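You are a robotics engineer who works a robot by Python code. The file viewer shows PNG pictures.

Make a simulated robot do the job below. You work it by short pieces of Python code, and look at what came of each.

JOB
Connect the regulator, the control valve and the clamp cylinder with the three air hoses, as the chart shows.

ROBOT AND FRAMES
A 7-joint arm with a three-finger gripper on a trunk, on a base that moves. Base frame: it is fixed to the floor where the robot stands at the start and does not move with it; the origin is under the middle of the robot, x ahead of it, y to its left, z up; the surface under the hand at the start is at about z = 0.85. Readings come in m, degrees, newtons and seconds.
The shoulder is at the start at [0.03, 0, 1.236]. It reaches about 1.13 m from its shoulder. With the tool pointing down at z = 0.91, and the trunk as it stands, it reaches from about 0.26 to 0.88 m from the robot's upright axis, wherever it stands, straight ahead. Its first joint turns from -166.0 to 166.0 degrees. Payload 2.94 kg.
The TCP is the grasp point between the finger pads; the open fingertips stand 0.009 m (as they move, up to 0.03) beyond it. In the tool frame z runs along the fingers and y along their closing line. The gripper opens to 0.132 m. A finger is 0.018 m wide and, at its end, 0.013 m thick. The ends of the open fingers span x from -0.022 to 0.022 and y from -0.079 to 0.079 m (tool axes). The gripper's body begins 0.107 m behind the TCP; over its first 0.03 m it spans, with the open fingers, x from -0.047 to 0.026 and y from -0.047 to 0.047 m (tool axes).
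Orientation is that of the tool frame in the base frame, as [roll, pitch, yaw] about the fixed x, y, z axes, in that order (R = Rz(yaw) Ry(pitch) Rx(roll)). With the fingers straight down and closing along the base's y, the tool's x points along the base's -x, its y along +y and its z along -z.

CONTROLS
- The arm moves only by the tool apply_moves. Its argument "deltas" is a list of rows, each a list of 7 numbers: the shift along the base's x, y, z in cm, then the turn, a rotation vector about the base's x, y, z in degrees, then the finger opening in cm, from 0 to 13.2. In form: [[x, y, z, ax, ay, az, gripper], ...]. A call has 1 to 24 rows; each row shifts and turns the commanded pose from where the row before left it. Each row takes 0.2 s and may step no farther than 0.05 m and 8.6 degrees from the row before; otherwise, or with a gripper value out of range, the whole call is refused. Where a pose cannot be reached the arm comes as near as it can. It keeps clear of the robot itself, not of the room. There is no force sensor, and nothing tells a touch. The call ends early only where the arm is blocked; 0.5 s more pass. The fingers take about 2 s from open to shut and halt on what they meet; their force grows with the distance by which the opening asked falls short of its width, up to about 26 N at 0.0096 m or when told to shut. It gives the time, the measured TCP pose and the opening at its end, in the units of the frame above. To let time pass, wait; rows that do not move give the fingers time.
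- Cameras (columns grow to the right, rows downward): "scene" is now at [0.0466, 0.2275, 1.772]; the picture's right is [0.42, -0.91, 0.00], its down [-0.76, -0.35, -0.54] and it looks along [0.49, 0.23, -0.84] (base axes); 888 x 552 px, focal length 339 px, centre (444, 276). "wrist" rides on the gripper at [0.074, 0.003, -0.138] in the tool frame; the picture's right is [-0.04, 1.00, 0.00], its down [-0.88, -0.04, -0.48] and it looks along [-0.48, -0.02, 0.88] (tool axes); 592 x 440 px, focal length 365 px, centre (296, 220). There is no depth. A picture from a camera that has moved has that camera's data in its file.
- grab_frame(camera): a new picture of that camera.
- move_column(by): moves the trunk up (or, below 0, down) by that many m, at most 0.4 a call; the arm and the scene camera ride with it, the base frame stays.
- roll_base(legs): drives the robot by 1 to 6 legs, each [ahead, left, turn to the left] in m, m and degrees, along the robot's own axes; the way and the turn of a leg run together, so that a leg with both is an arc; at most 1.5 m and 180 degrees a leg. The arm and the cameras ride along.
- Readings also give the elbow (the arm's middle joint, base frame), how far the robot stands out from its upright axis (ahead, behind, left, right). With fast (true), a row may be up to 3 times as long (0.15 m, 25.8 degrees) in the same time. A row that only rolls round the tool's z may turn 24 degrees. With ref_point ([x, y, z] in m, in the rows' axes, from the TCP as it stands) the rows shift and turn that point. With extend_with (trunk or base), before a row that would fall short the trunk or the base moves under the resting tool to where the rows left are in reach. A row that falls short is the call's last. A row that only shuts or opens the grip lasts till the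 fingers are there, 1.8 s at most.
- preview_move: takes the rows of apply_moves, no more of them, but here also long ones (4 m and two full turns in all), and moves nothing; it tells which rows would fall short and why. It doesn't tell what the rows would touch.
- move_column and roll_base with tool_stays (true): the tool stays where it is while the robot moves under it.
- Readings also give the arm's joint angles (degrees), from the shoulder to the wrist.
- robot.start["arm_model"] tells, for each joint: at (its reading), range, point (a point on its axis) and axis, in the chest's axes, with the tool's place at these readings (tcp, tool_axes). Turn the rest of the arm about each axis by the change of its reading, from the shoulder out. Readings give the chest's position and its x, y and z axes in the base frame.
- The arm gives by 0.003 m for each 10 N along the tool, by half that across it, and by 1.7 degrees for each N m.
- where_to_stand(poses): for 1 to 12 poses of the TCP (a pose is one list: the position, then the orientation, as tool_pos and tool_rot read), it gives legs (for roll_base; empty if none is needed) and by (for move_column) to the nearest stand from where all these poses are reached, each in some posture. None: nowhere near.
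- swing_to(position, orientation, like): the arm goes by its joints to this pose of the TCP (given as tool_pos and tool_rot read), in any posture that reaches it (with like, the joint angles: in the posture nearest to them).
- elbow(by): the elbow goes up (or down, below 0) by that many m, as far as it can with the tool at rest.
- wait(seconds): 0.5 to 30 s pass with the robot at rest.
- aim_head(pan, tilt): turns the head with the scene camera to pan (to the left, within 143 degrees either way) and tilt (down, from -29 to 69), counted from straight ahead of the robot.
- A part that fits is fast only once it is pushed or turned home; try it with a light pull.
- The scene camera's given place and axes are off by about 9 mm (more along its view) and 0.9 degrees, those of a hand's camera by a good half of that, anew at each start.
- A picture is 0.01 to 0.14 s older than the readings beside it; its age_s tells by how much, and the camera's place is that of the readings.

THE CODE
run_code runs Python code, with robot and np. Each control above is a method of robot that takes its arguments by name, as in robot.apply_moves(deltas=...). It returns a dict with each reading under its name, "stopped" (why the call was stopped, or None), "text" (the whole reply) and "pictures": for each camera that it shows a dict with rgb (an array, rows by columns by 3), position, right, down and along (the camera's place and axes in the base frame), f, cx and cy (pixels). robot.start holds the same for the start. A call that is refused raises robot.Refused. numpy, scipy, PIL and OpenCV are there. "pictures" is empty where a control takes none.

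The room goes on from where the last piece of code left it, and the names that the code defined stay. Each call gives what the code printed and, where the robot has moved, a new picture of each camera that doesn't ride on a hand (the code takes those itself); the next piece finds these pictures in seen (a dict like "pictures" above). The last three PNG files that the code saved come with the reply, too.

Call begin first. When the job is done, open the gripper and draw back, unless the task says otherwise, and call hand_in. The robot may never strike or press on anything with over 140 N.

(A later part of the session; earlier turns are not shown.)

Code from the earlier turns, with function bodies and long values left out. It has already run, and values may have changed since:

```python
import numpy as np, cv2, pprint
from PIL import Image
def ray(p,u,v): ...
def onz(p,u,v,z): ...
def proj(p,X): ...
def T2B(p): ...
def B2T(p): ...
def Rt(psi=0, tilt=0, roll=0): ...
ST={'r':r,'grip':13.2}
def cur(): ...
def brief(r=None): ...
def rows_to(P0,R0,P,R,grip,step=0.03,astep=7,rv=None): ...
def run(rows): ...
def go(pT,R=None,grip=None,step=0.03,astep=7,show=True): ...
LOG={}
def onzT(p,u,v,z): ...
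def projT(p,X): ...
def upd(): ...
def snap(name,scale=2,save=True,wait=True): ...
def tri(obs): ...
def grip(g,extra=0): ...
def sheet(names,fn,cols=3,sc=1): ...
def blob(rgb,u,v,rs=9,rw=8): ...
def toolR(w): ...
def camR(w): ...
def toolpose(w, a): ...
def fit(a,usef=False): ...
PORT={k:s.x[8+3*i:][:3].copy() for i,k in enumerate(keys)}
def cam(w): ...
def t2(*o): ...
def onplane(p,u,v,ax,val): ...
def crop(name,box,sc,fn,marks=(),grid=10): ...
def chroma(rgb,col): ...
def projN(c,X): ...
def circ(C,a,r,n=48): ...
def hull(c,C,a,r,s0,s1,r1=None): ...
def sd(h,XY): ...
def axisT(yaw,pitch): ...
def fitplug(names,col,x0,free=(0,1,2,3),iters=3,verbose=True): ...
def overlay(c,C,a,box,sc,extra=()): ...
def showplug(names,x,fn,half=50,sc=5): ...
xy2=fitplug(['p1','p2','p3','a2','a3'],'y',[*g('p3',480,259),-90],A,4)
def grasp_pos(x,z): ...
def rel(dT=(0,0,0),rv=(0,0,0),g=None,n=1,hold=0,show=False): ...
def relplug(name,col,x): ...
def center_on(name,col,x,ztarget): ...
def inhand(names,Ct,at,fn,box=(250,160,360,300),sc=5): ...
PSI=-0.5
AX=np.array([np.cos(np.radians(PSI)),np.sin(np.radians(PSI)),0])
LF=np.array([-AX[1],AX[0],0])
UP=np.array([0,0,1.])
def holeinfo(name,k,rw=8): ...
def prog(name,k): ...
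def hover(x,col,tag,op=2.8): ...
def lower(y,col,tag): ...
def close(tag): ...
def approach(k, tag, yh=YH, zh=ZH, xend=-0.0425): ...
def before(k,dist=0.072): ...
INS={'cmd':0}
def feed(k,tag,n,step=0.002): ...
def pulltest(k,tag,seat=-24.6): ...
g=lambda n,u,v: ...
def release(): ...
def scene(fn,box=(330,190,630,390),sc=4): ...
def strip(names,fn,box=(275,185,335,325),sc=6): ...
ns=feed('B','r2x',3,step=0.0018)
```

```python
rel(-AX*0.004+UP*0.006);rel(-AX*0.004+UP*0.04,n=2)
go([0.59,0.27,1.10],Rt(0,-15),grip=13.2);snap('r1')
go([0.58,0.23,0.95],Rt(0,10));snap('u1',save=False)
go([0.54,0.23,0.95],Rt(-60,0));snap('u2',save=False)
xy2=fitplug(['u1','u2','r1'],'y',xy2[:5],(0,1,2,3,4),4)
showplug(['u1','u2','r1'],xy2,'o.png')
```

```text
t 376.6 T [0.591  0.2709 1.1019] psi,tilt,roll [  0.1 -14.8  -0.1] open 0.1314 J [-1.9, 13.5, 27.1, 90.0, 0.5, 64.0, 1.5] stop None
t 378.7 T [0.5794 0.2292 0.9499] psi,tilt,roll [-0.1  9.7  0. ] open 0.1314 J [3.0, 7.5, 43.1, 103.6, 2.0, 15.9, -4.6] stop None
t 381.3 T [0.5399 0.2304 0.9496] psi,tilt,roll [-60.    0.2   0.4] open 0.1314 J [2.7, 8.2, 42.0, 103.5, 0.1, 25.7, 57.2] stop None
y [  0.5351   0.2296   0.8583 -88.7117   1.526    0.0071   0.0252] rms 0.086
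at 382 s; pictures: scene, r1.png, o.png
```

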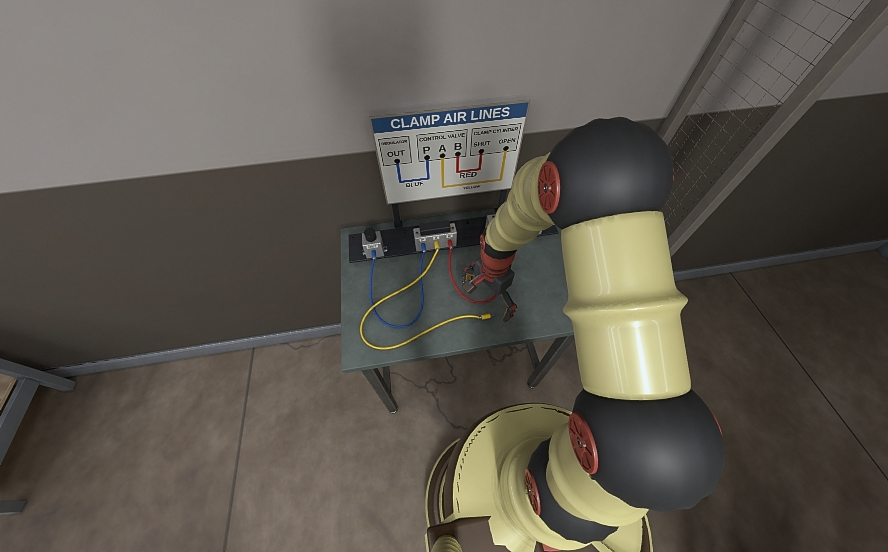

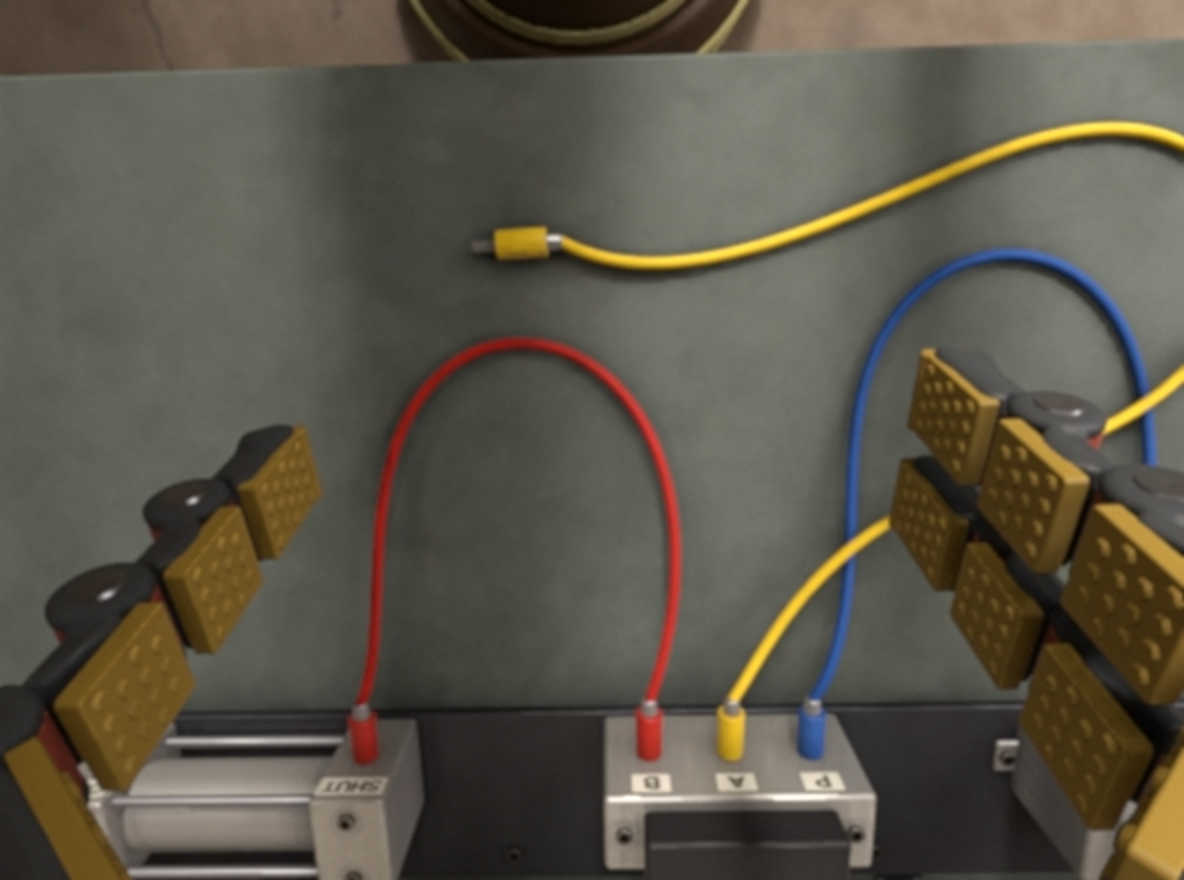

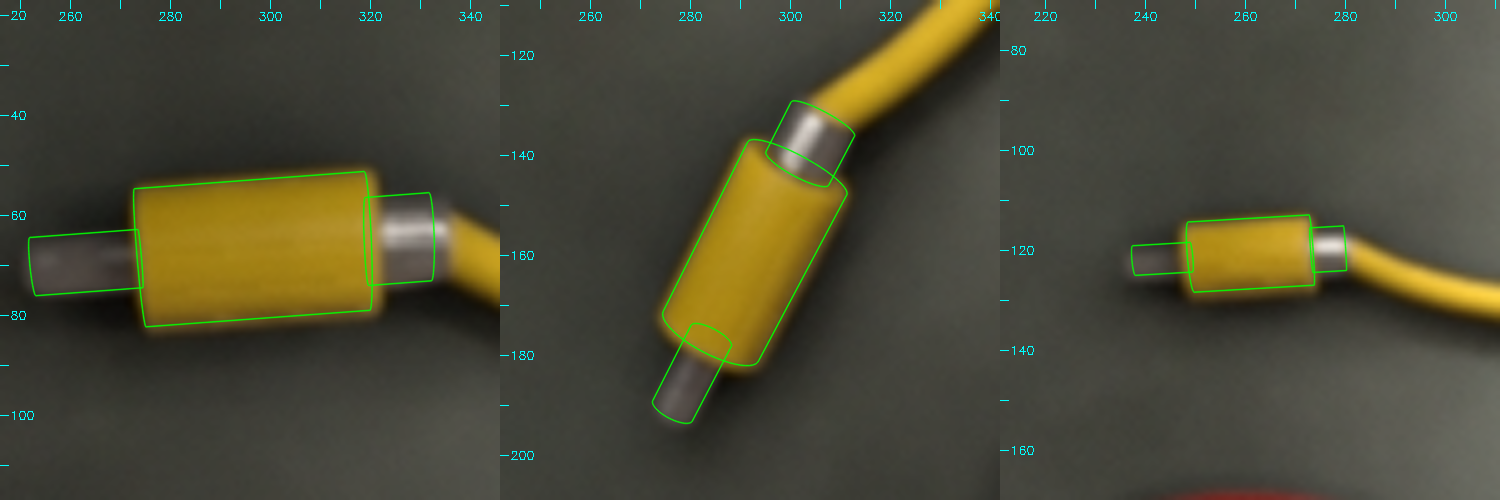

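```python
XB=-0.012
y=hover(xy2,'y','y2',op=3.0)
y=lower(y,'y','y2')
inhand(['y2d'],[-0.0124,0.0004,0.0217],[-1,0,0],'o.png',box=(235,140,375,300),sc=5)
```

```text
y2a plug [  0.5355   0.2306   0.8585 -88.4228] in tool mm [-13.27   0.22  50.65] yaw 0.24 P [0.5349 0.2436 0.9092]
 move mm [ -0.3  -1.1 -12.2] rv [-0.25  0.12  0.24]
y2b plug [  0.5354   0.2301   0.8585 -88.5245] in tool mm [-11.34  -0.08  39.05] yaw 0.2 P [0.5352 0.2416 0.8975]
 move mm [-0.7  0.5 -0.5] rv [ 0.26 -0.01  0.2 ]
t 386.1 T [0.5367 0.2405 0.898 ] psi,tilt,roll [-88.7   0.3  -0. ] open 0.0304 J [1.3, 13.2, 44.9, 101.2, -0.6, 20.4, 88.0] stop None
y2b plug [  0.5354   0.2301   0.8585 -88.5245] in tool mm [-11.34  -0.08  39.05] yaw 0.2 P [0.5352 0.2416 0.8975]
 move mm [ -0.7   0.5 -12.5] rv [ 0.26 -0.01  0.2 ]
y2c plug [  0.5348   0.2302   0.8585 -88.3942] in tool mm [-12.39   0.69  27.12] yaw -0.21 P [0.5337 0.2427 0.8856]
 move mm [ 0.1 -0.5 -7.4] rv [ 0.22 -0.1  -0.21]
y2d plug [  0.5346   0.2298   0.8585 -88.5034] in tool mm [-11.41   0.88  21.06] yaw -0.3 P [0.5334 0.2412 0.8795]
t 388.6 T [0.5345 0.242  0.8797] psi,tilt,roll [-88.2   0.1  -0. ] open 0.0302 J [1.4, 15.2, 45.9, 100.1, -0.4, 18.7, 87.2] stop None
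at 389 s; pictures: scene, y2b.png, o.png
```

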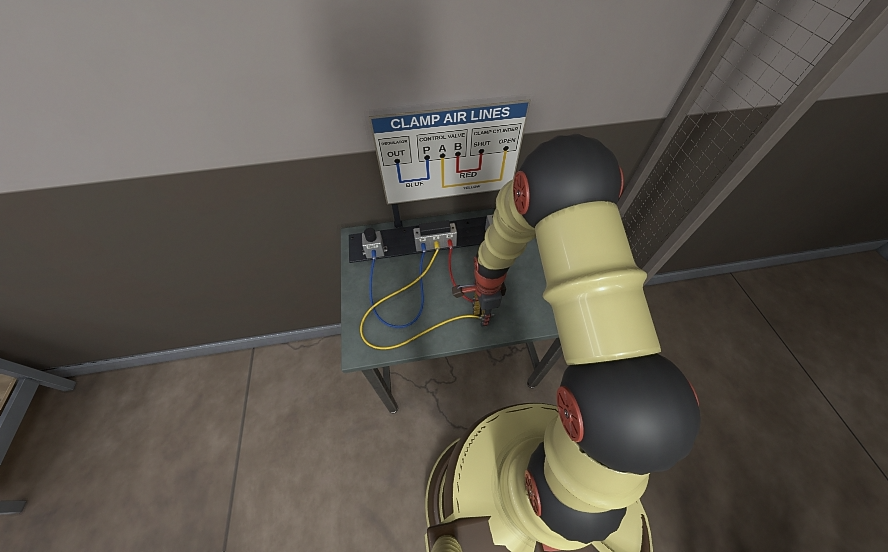

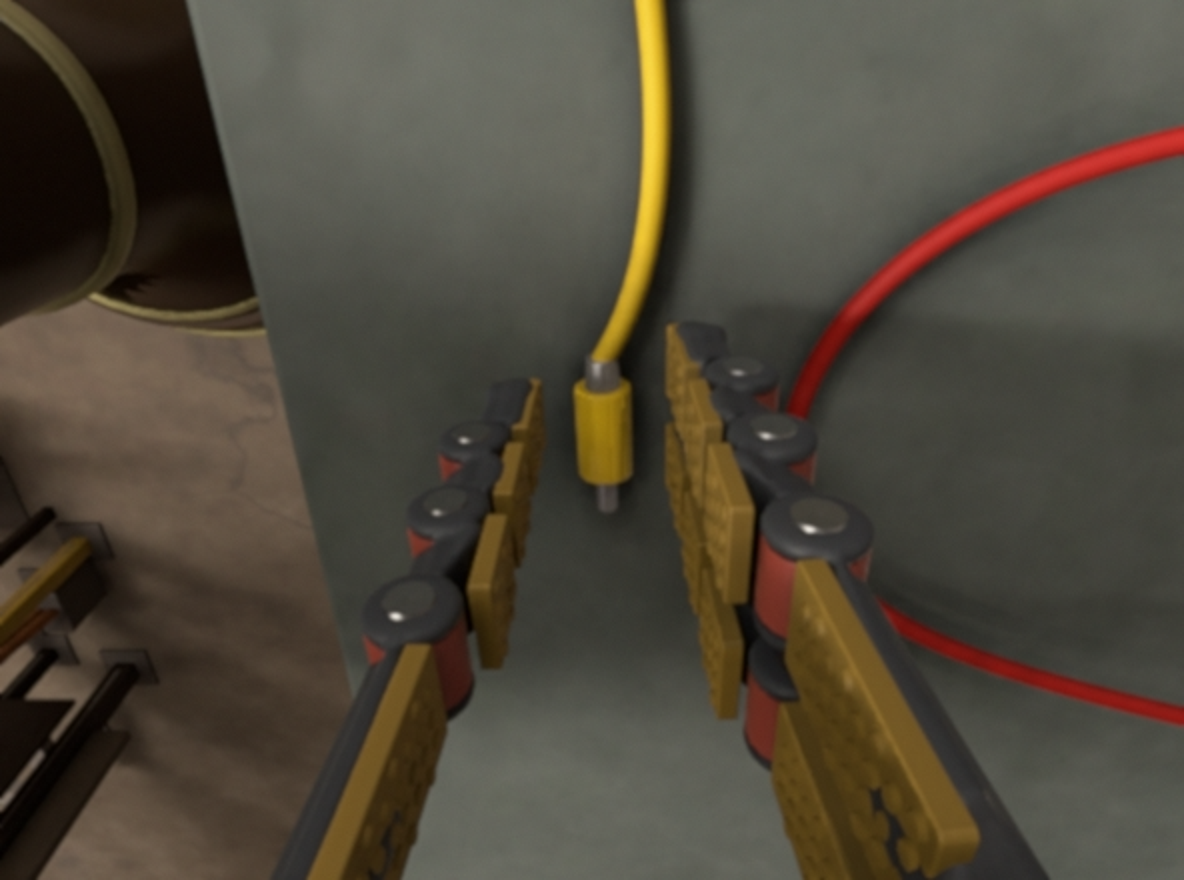

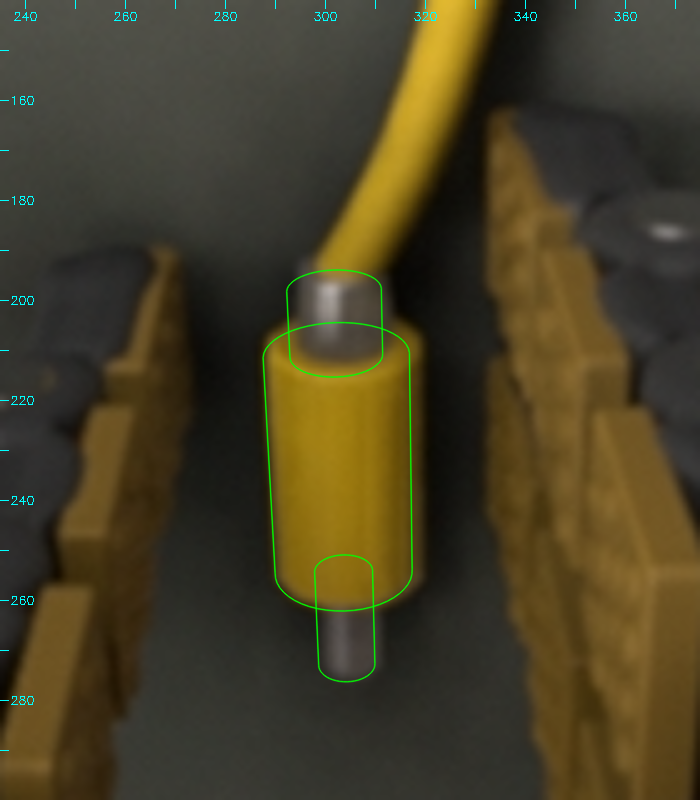

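```python
close('y2')
if 0.0135<ST['r']['opening']<0.016:
    go([0.53,0.21,0.925],Rt(-88,0),step=0.012,astep=4,show=False)
    go([0.53,0.06,0.925],Rt(-75,0),step=0.012,astep=4,show=False);scene('s1.png')
    go([0.59,-0.01,0.925],Rt(-45,0),step=0.012,astep=4);scene('s2.png')
```

```text
t 391.0 T [0.5347 0.2407 0.8787] psi,tilt,roll [-88.6   0.1   0. ] open 0.0142 J [1.4, 15.2, 45.9, 100.1, -0.4, 18.5, 87.5] stop None
t 393.0 T [0.5354 0.2406 0.896 ] psi,tilt,roll [-88.6   0.1  -0.1] open 0.0142 J [1.5, 13.3, 45.1, 101.3, -0.4, 20.2, 87.4] stop None
t 399.9 T [ 0.5893 -0.0108  0.9233] psi,tilt,roll [-45.2  -0.   -0.2] open 0.0142 J [27.6, 23.3, 37.2, 86.4, -0.2, 32.9, 17.8] stop None
at 400 s; pictures: scene, o.png, s1.png, s2.png
```

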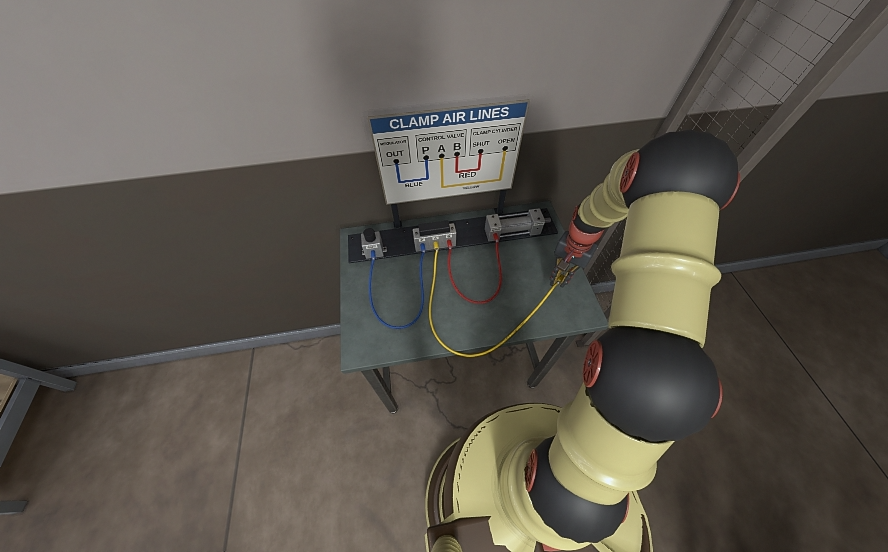

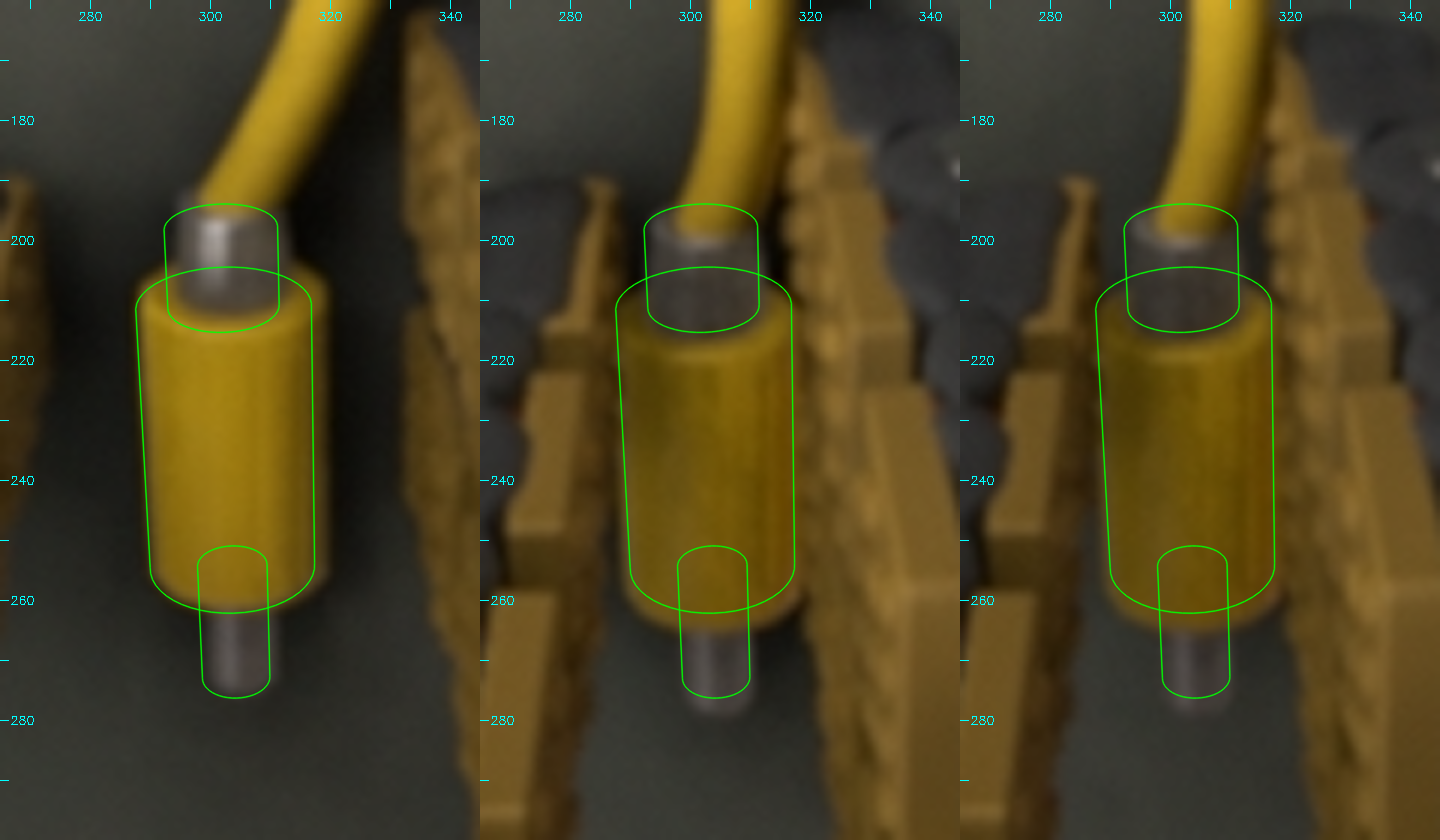

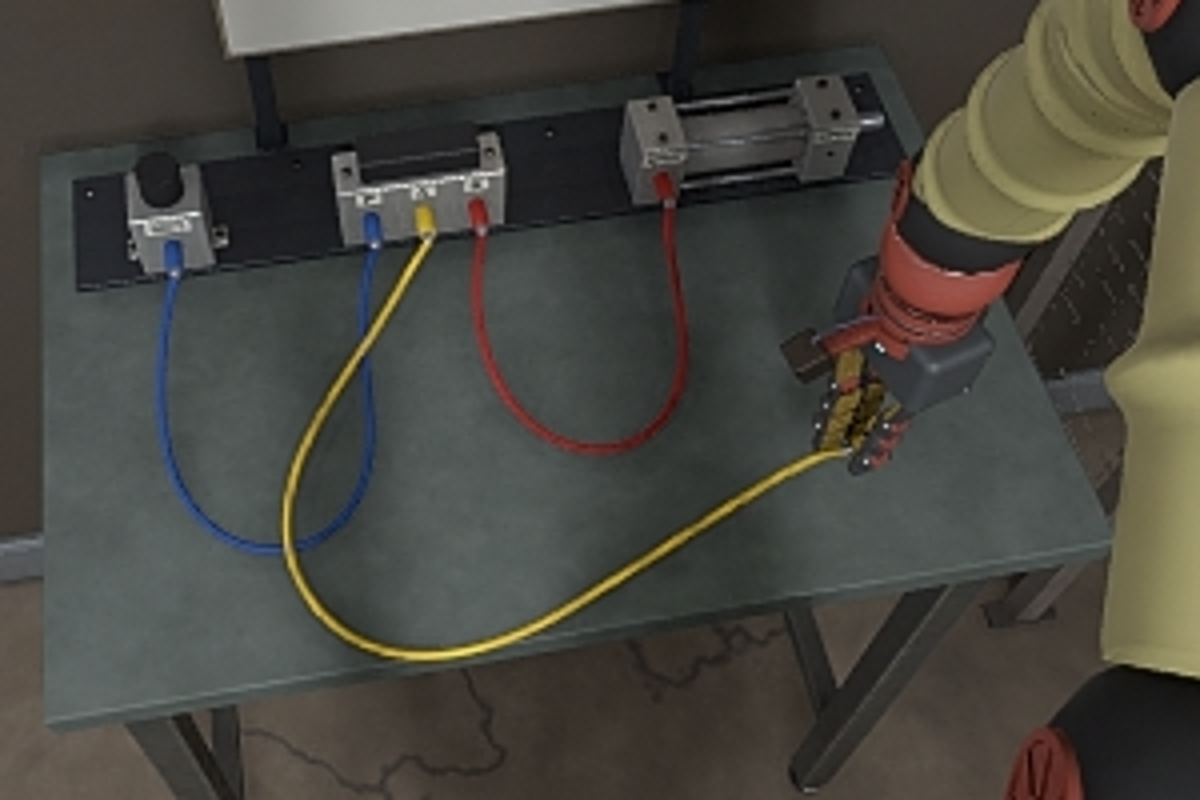

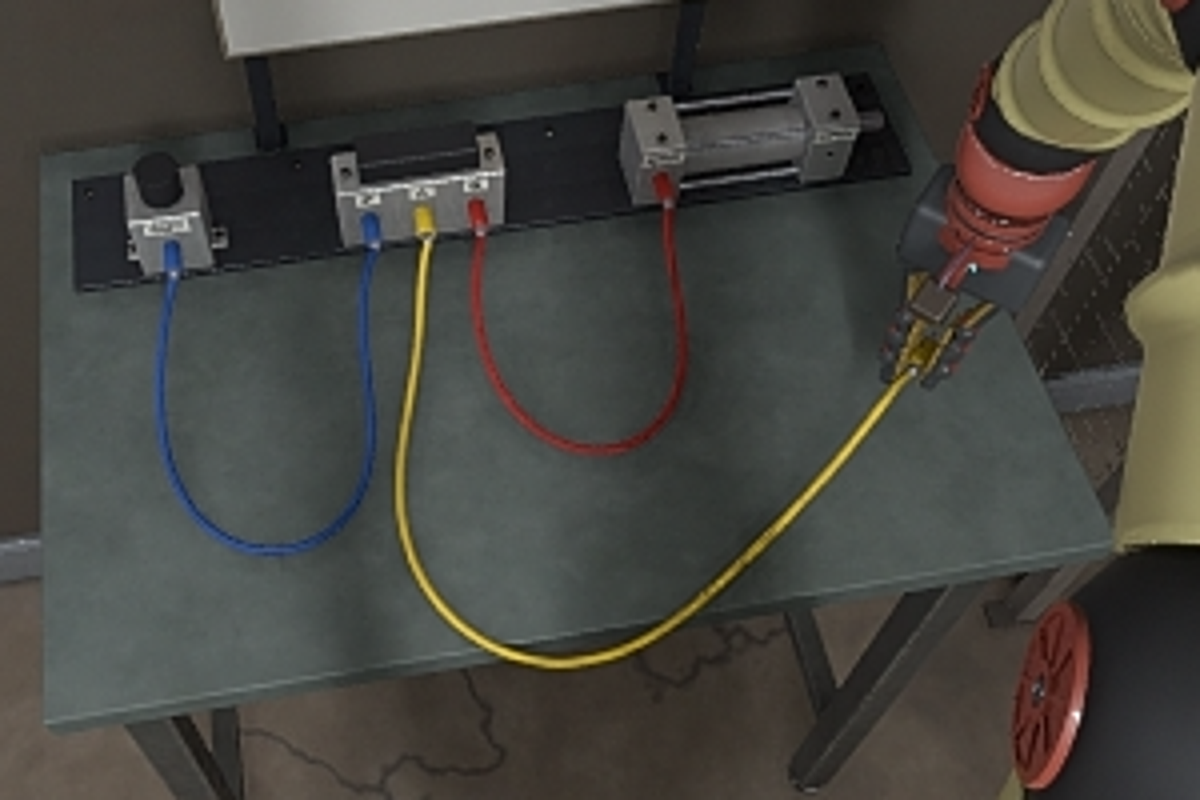

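```python
go([0.68,-0.025,0.922],Rt(-15,0),step=0.012,astep=4,show=False)
go(before('OPEN',0.074),Rt(PSI,0),step=0.012,astep=4)
snap('y2g')
Xi=approach('OPEN','y2',yh=0.0005,zh=0.021,xend=-0.044)
inhand(['y2f','y2m3','y2m4'],[-0.0139,0.0005,0.0217],[-1,0,0],'o.png',box=(270,185,340,320),sc=7)
```

```text
t 403.5 T [ 0.7393 -0.0214  0.9174] psi,tilt,roll [-0.4 -0.3 -0.3] open 0.0147 J [22.6, 42.4, 27.1, 63.9, -0.4, 46.4, -21.8] stop None
y2m0 px [308.22 323.78] pose [-74.44   1.51  21.77] img [-74.15   1.64  22.05] P [ 0.7388 -0.022   0.9171] tilt -0.38
y2m1 px [305.65 304.06] pose [-59.08   0.21  22.71] img [-59.4    0.52  22.42] P [ 0.7539 -0.021   0.9173] tilt 0.18
y2m2 px [305.18 296.18] pose [-51.46   0.28  21.11] img [-52.08   0.43  20.58] P [ 0.7616 -0.0211  0.9158] tilt 0.17
y2m3 px [304.54 287.67] pose [-46.52  -0.34  21.28] img [-46.62   0.23  21.2 ] P [ 0.7665 -0.0205  0.916 ] tilt 0.16
y2m4 no blob; by pose [-43.01   1.02  20.76] P [ 0.77   -0.022   0.9154]
at 410 s; pictures: scene, y2g.png, o.png
```

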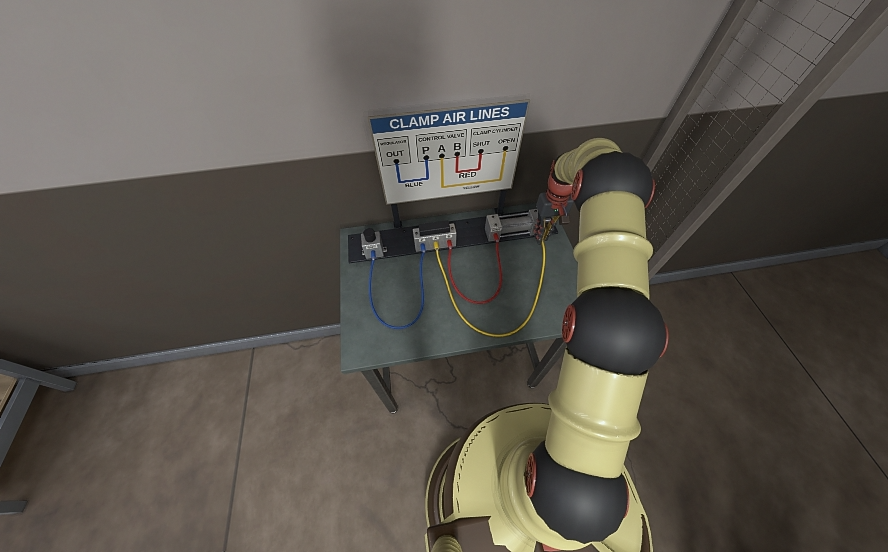

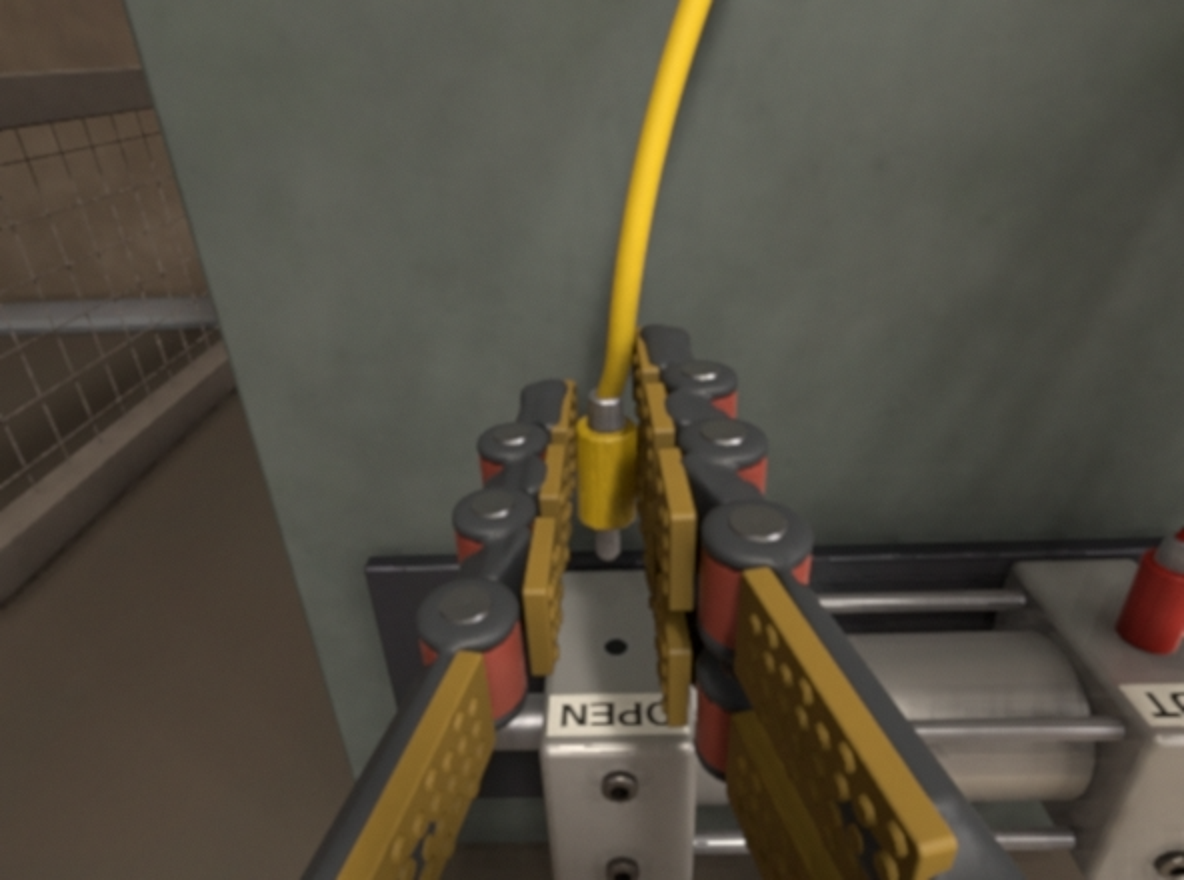

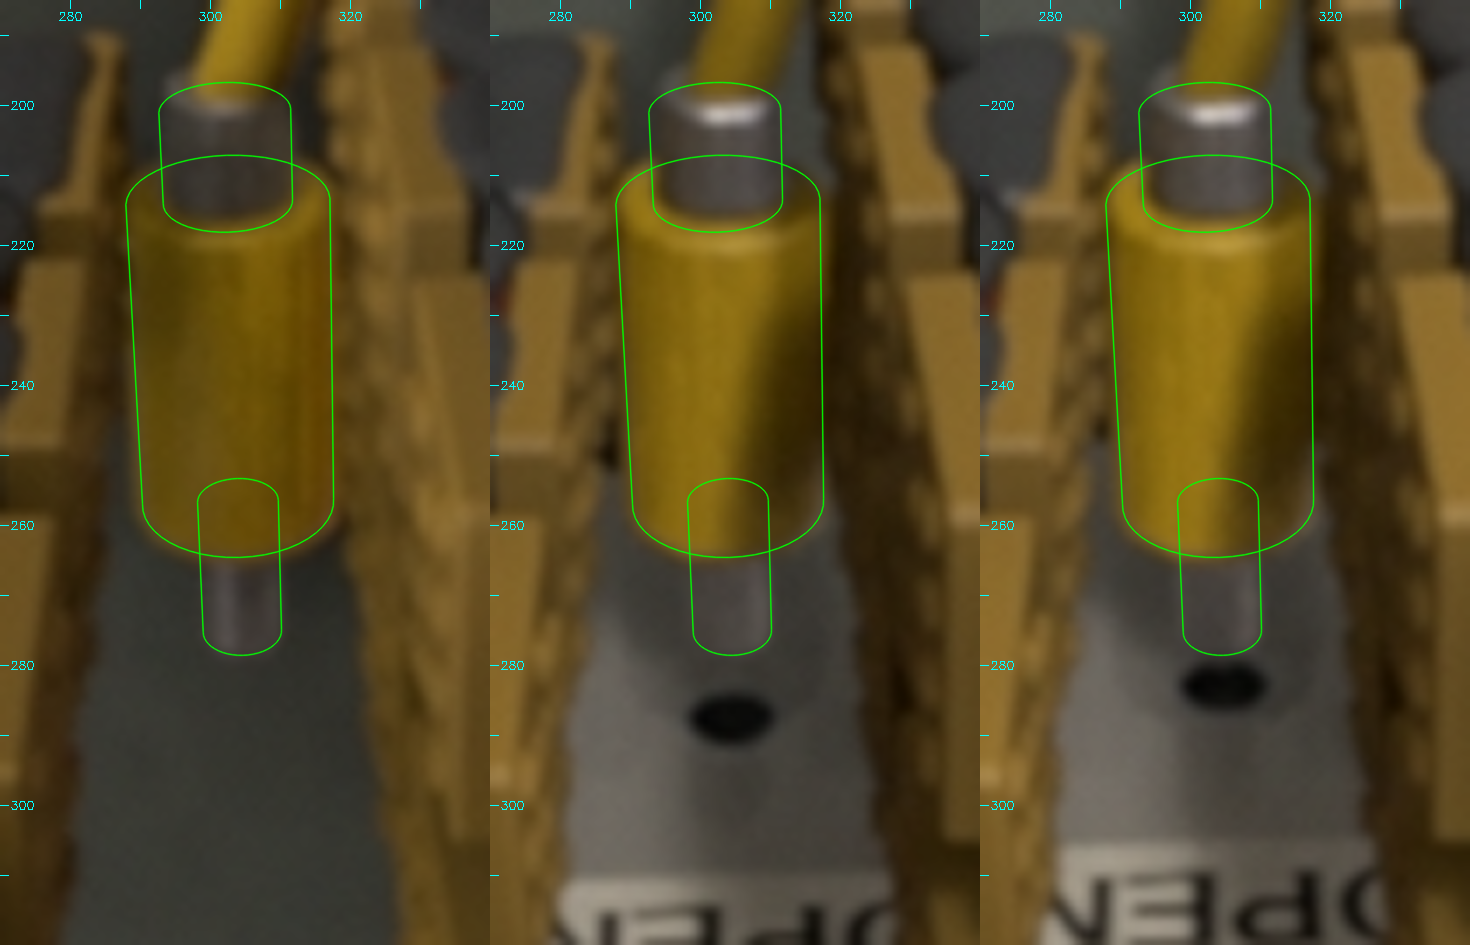

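```python
INS['cmd']=-43.5
ns=feed('OPEN','y2',5);strip(ns,'o.png')
```

```text
cmd -41.5 y2i-41.5 port in tool [-41.13  -0.19  21.09] tilt 0.2 open 0.0147
cmd -39.5 y2i-39.5 port in tool [-39.58   0.57  21.14] tilt 0.17 open 0.0147
cmd -37.5 y2i-37.5 port in tool [-37.33   0.05  20.59] tilt 0.15 open 0.0147
cmd -35.5 y2i-35.5 port in tool [-35.44  -0.05  21.58] tilt 0.1 open 0.0147
cmd -33.5 y2i-33.5 port in tool [-35.21  -0.65  21.64] tilt 0.02 open 0.0147
at 415 s; pictures: scene, o.png
```

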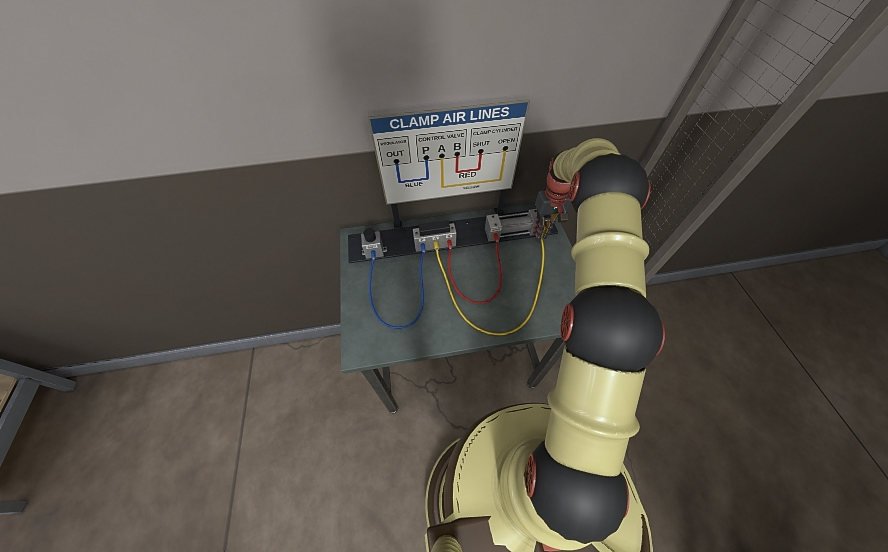

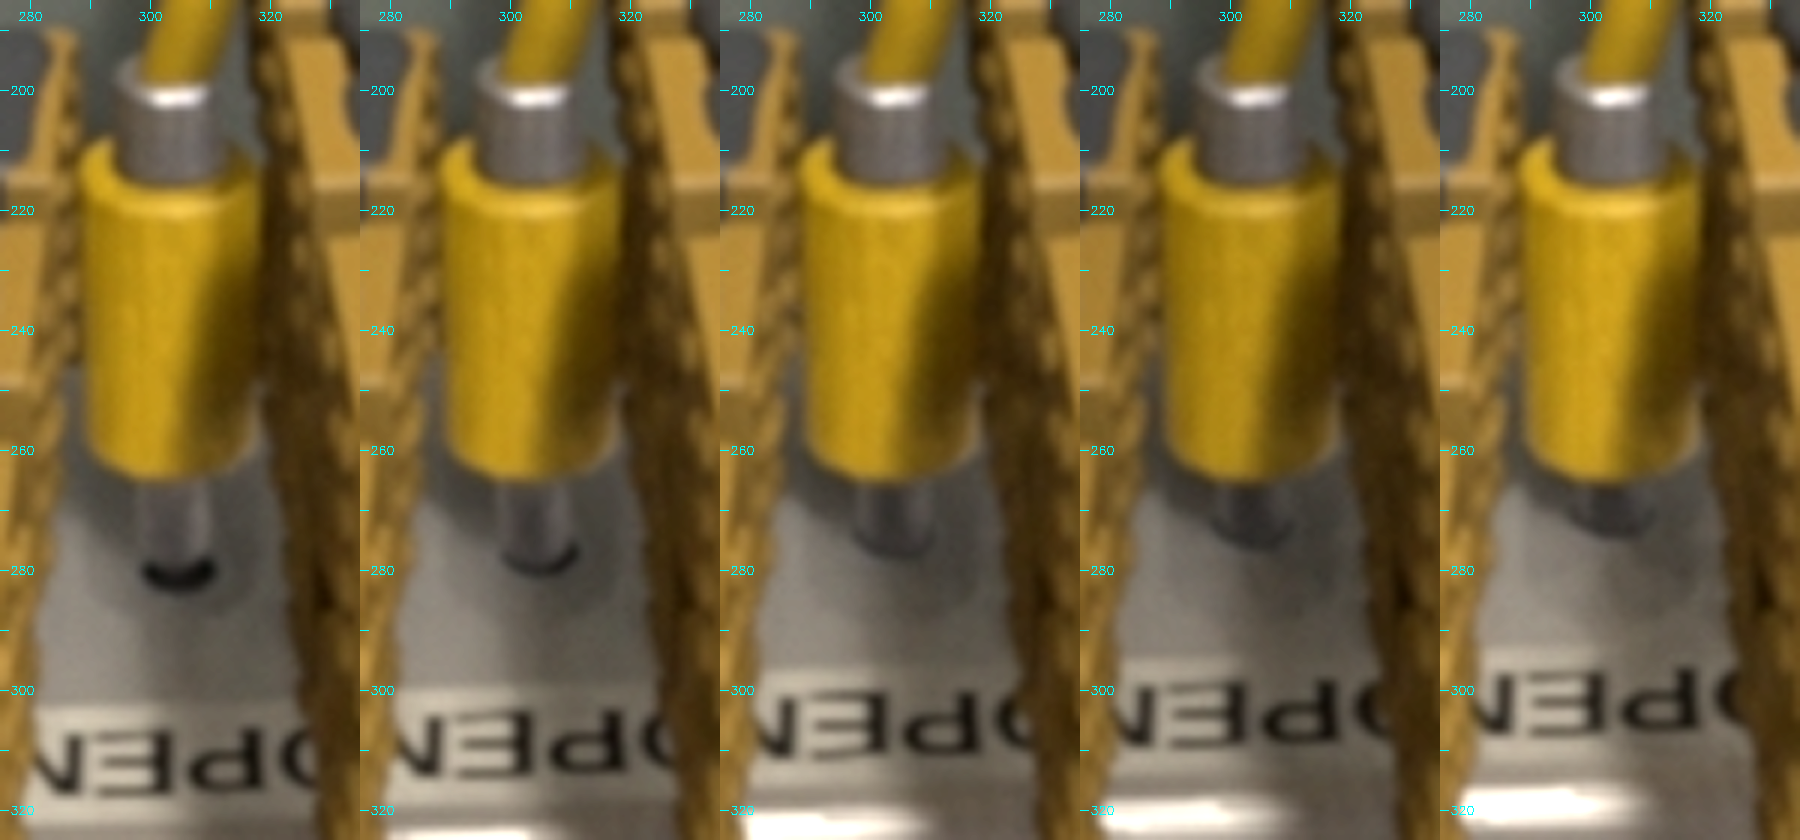

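```python
rel(UP*0.0003)
ns=feed('OPEN','y2',7);strip(ns[2:],'o.png')
```

```text
cmd -31.5 y2i-31.5 port in tool [-32.31  -0.48  21.4 ] tilt 0.08 open 0.0147
cmd -29.5 y2i-29.5 port in tool [-31.62  -0.22  21.8 ] tilt -0.14 open 0.0147
cmd -27.5 y2i-27.5 port in tool [-30.69  -0.64  21.1 ] tilt -0.18 open 0.0147
cmd -25.5 y2i-25.5 port in tool [-29.89   0.4   19.93] tilt -0.34 open 0.0147
cmd -23.5 y2i-23.5 port in tool [-27.35   0.03  19.32] tilt -0.38 open 0.0147
cmd -21.5 y2i-21.5 port in tool [-25.96  -0.35  20.24] tilt -0.58 open 0.0147
cmd -19.5 y2i-19.5 port in tool [-26.01   0.34  20.09] tilt -0.76 open 0.0147
at 422 s; pictures: scene, o.png
```

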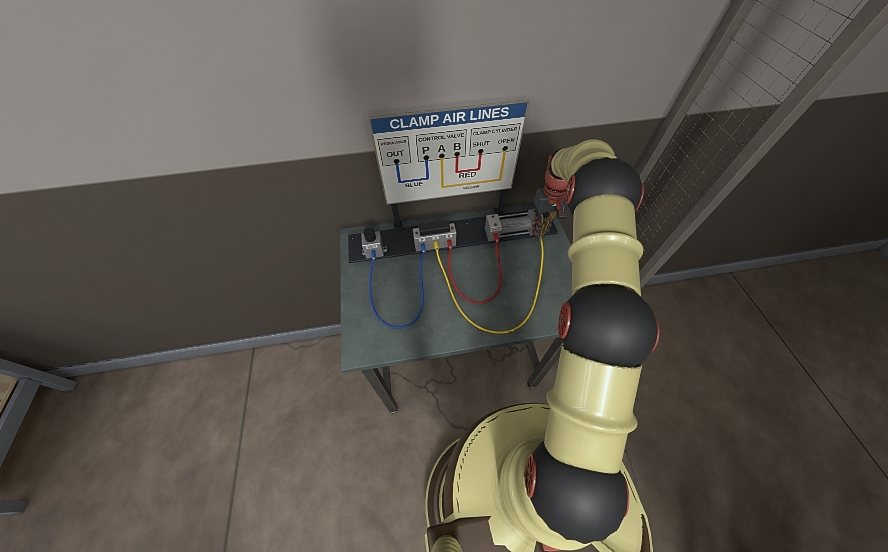

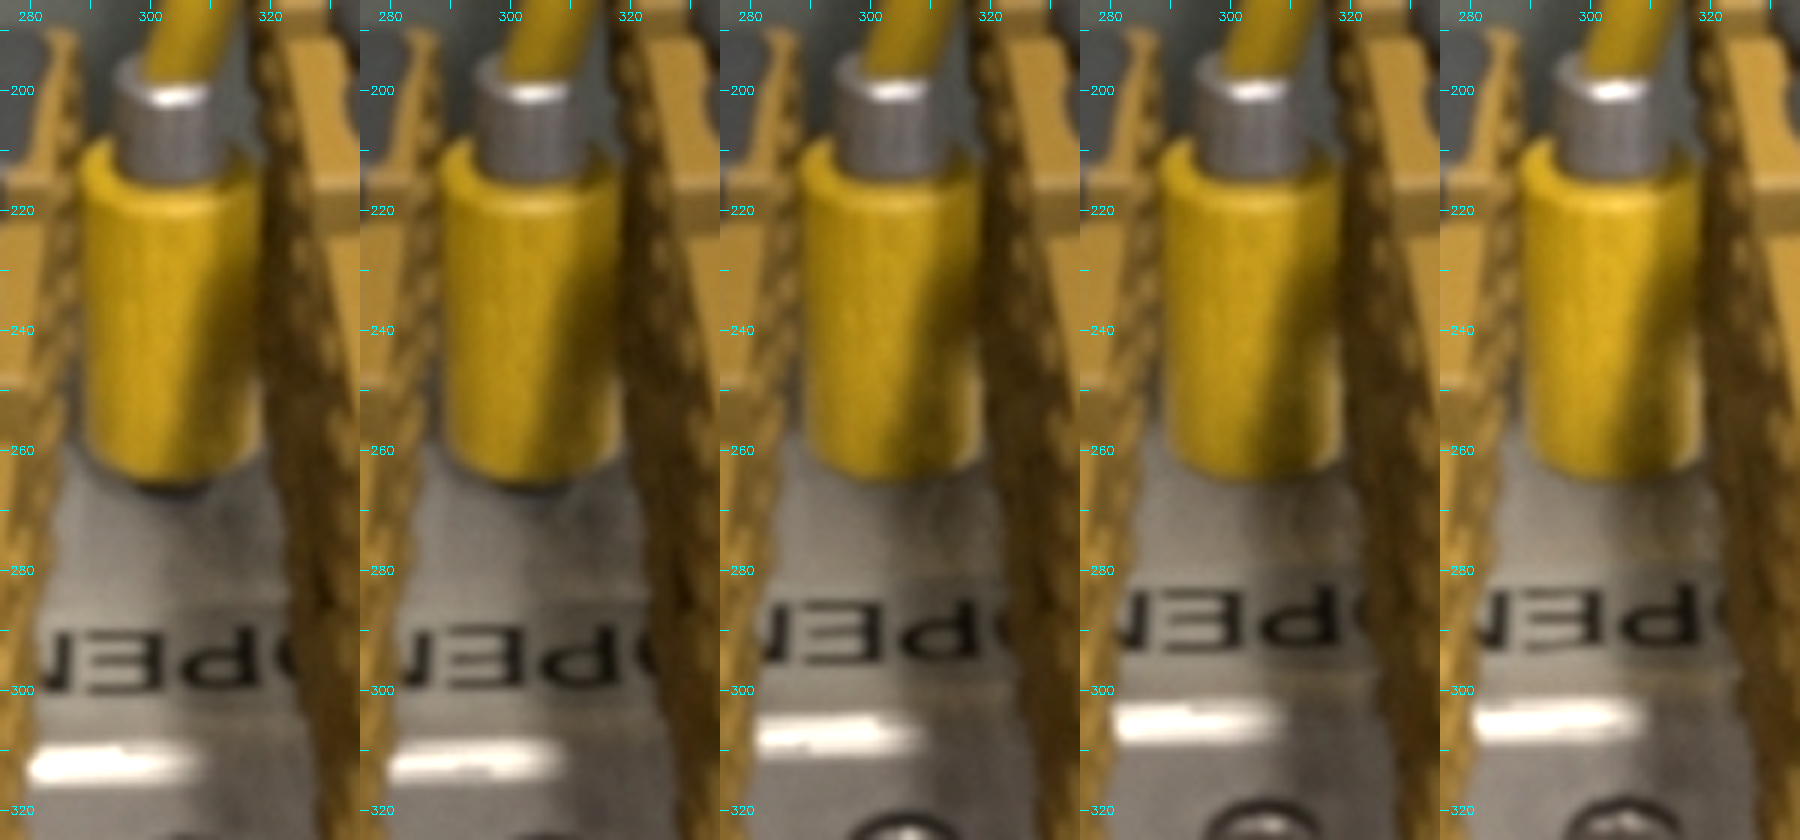

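```python
ns=feed('OPEN','y2',1,step=0.0015)
pulltest('OPEN','y2',seat=-25.8)
strip(['y2i-19.5']+['y2q%d'%i for i in range(4)],'o.png')
```

```text
cmd -18.0 y2i-18.0 port in tool [-26.4   -0.15  19.83] tilt -0.87 open 0.0147
y2q1 port in tool [-26.31   0.15  19.56] tilt -0.19 open 0.0143
y2q2 port in tool [-26.21   0.08  19.93] tilt 0.2 open 0.0143
y2q3 port in tool [-25.58   0.17  20.5 ] tilt -0.03 open 0.0143
at 427 s; pictures: scene, o.png
```

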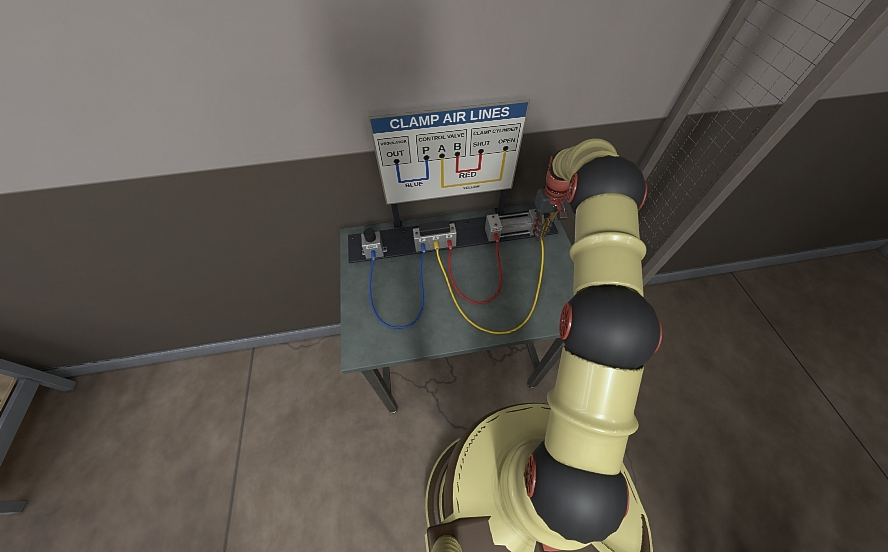

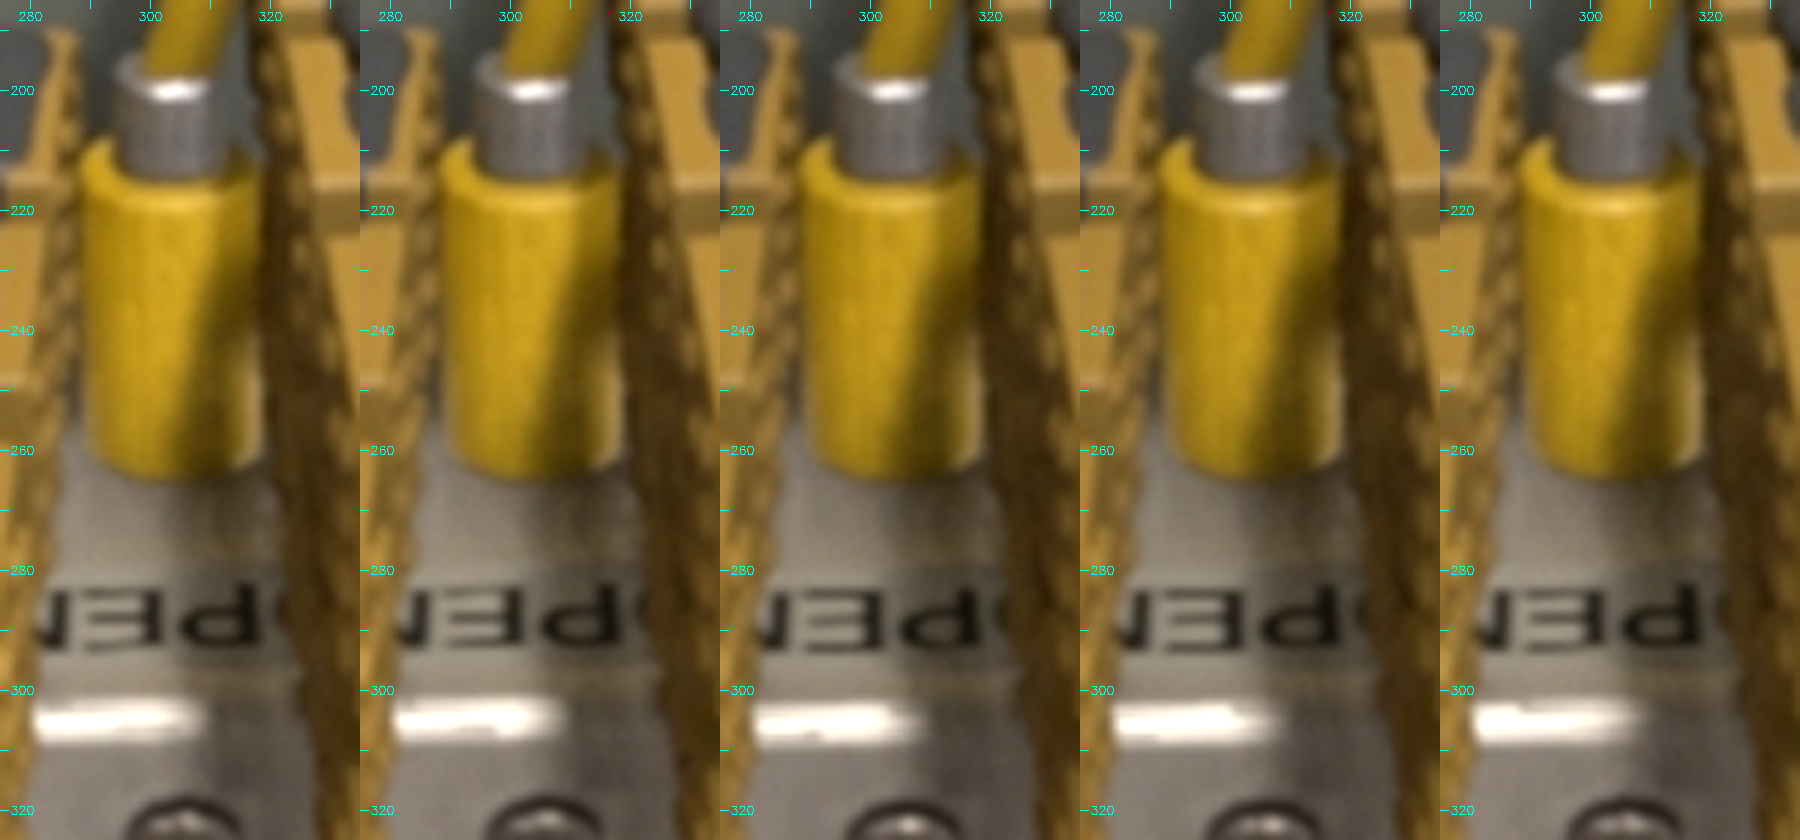

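```python
release()
print('knob top',t2(('c6',2*286,2*415),('c5',2*443,2*358),('c8',2*467,2*360)))
go([0.74,0.0,1.03],Rt(0,0),grip=8)
go([0.76,0.0,1.04],Rt(90,0))
names=[]
for l,nm in [(-0.04,'z1'),(0.10,'z2'),(0.30,'z3'),(0.50,'z4')]:
    go([0.80,l,1.04],Rt(89.5,0));snap(nm,save=False);names.append(nm)
tiles=[]
for k,nm in [('OPEN','z1'),('SHUT','z2'),('B','z3'),('A','z3'),('P','z3'),('OUT','z4')]:
    c=cam(nm);u,v=projT(c,PORT[k]-AX*0.012).astype(int)
    t=crop(nm,(u-35,v-22,u+35,v+22),8,None,grid=0);cv2.putText(t,k,(5,25),0,0.9,(0,255,255),2);tiles.append(t)
Image.fromarray(np.vstack([np.hstack(tiles[:3]),np.hstack(tiles[3:])])).save('o.png')
Image.fromarray(LOG['z3']['rgb']).resize((1184,880),Image.BICUBIC).save('z3.png')
```

```text
knob top (array([0.8465, 0.5439, 0.9586]), [array([ 0.3, -0.7]), array([1.6, 1. ]), array([-1.7, -0.2])])
t 430.6 T [ 0.7402 -0.0012  1.0318] psi,tilt,roll [-0.2 -0.   0. ] open 0.0795 J [21.1, 33.6, 24.3, 67.5, 0.1, 54.3, -21.0] stop None
t 433.9 T [0.7601 0.001  1.04  ] psi,tilt,roll [90.5 -0.1 -0.2] open 0.0795 J [20.4, 36.1, 22.5, 64.1, 0.0, 56.8, -110.9] stop None
t 435.3 T [ 0.8035 -0.0427  1.0373] psi,tilt,roll [89.5  0.5  0. ] open 0.0795 J [22.5, 46.1, 17.2, 53.0, 0.6, 63.5, -112.2] stop None
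t 438.0 T [0.7959 0.1029 1.0422] psi,tilt,roll [89.4 -0.3 -0.1] open 0.0795 J [11.8, 37.0, 21.9, 62.9, -0.3, 57.7, -101.0] stop None
t 440.5 T [0.8014 0.3012 1.0394] psi,tilt,roll [89.3 -0.2 -0.1] open 0.0795 J [-3.9, 35.6, 22.7, 64.6, -0.2, 56.7, -85.3] stop None
t 443.6 T [0.7991 0.4991 1.0394] psi,tilt,roll [89.3 -0.1  0. ] open 0.0795 J [-19.1, 42.4, 19.2, 57.1, -0.1, 61.1, -70.2] stop None
at 444 s; pictures: scene, o.png, z3.png
```

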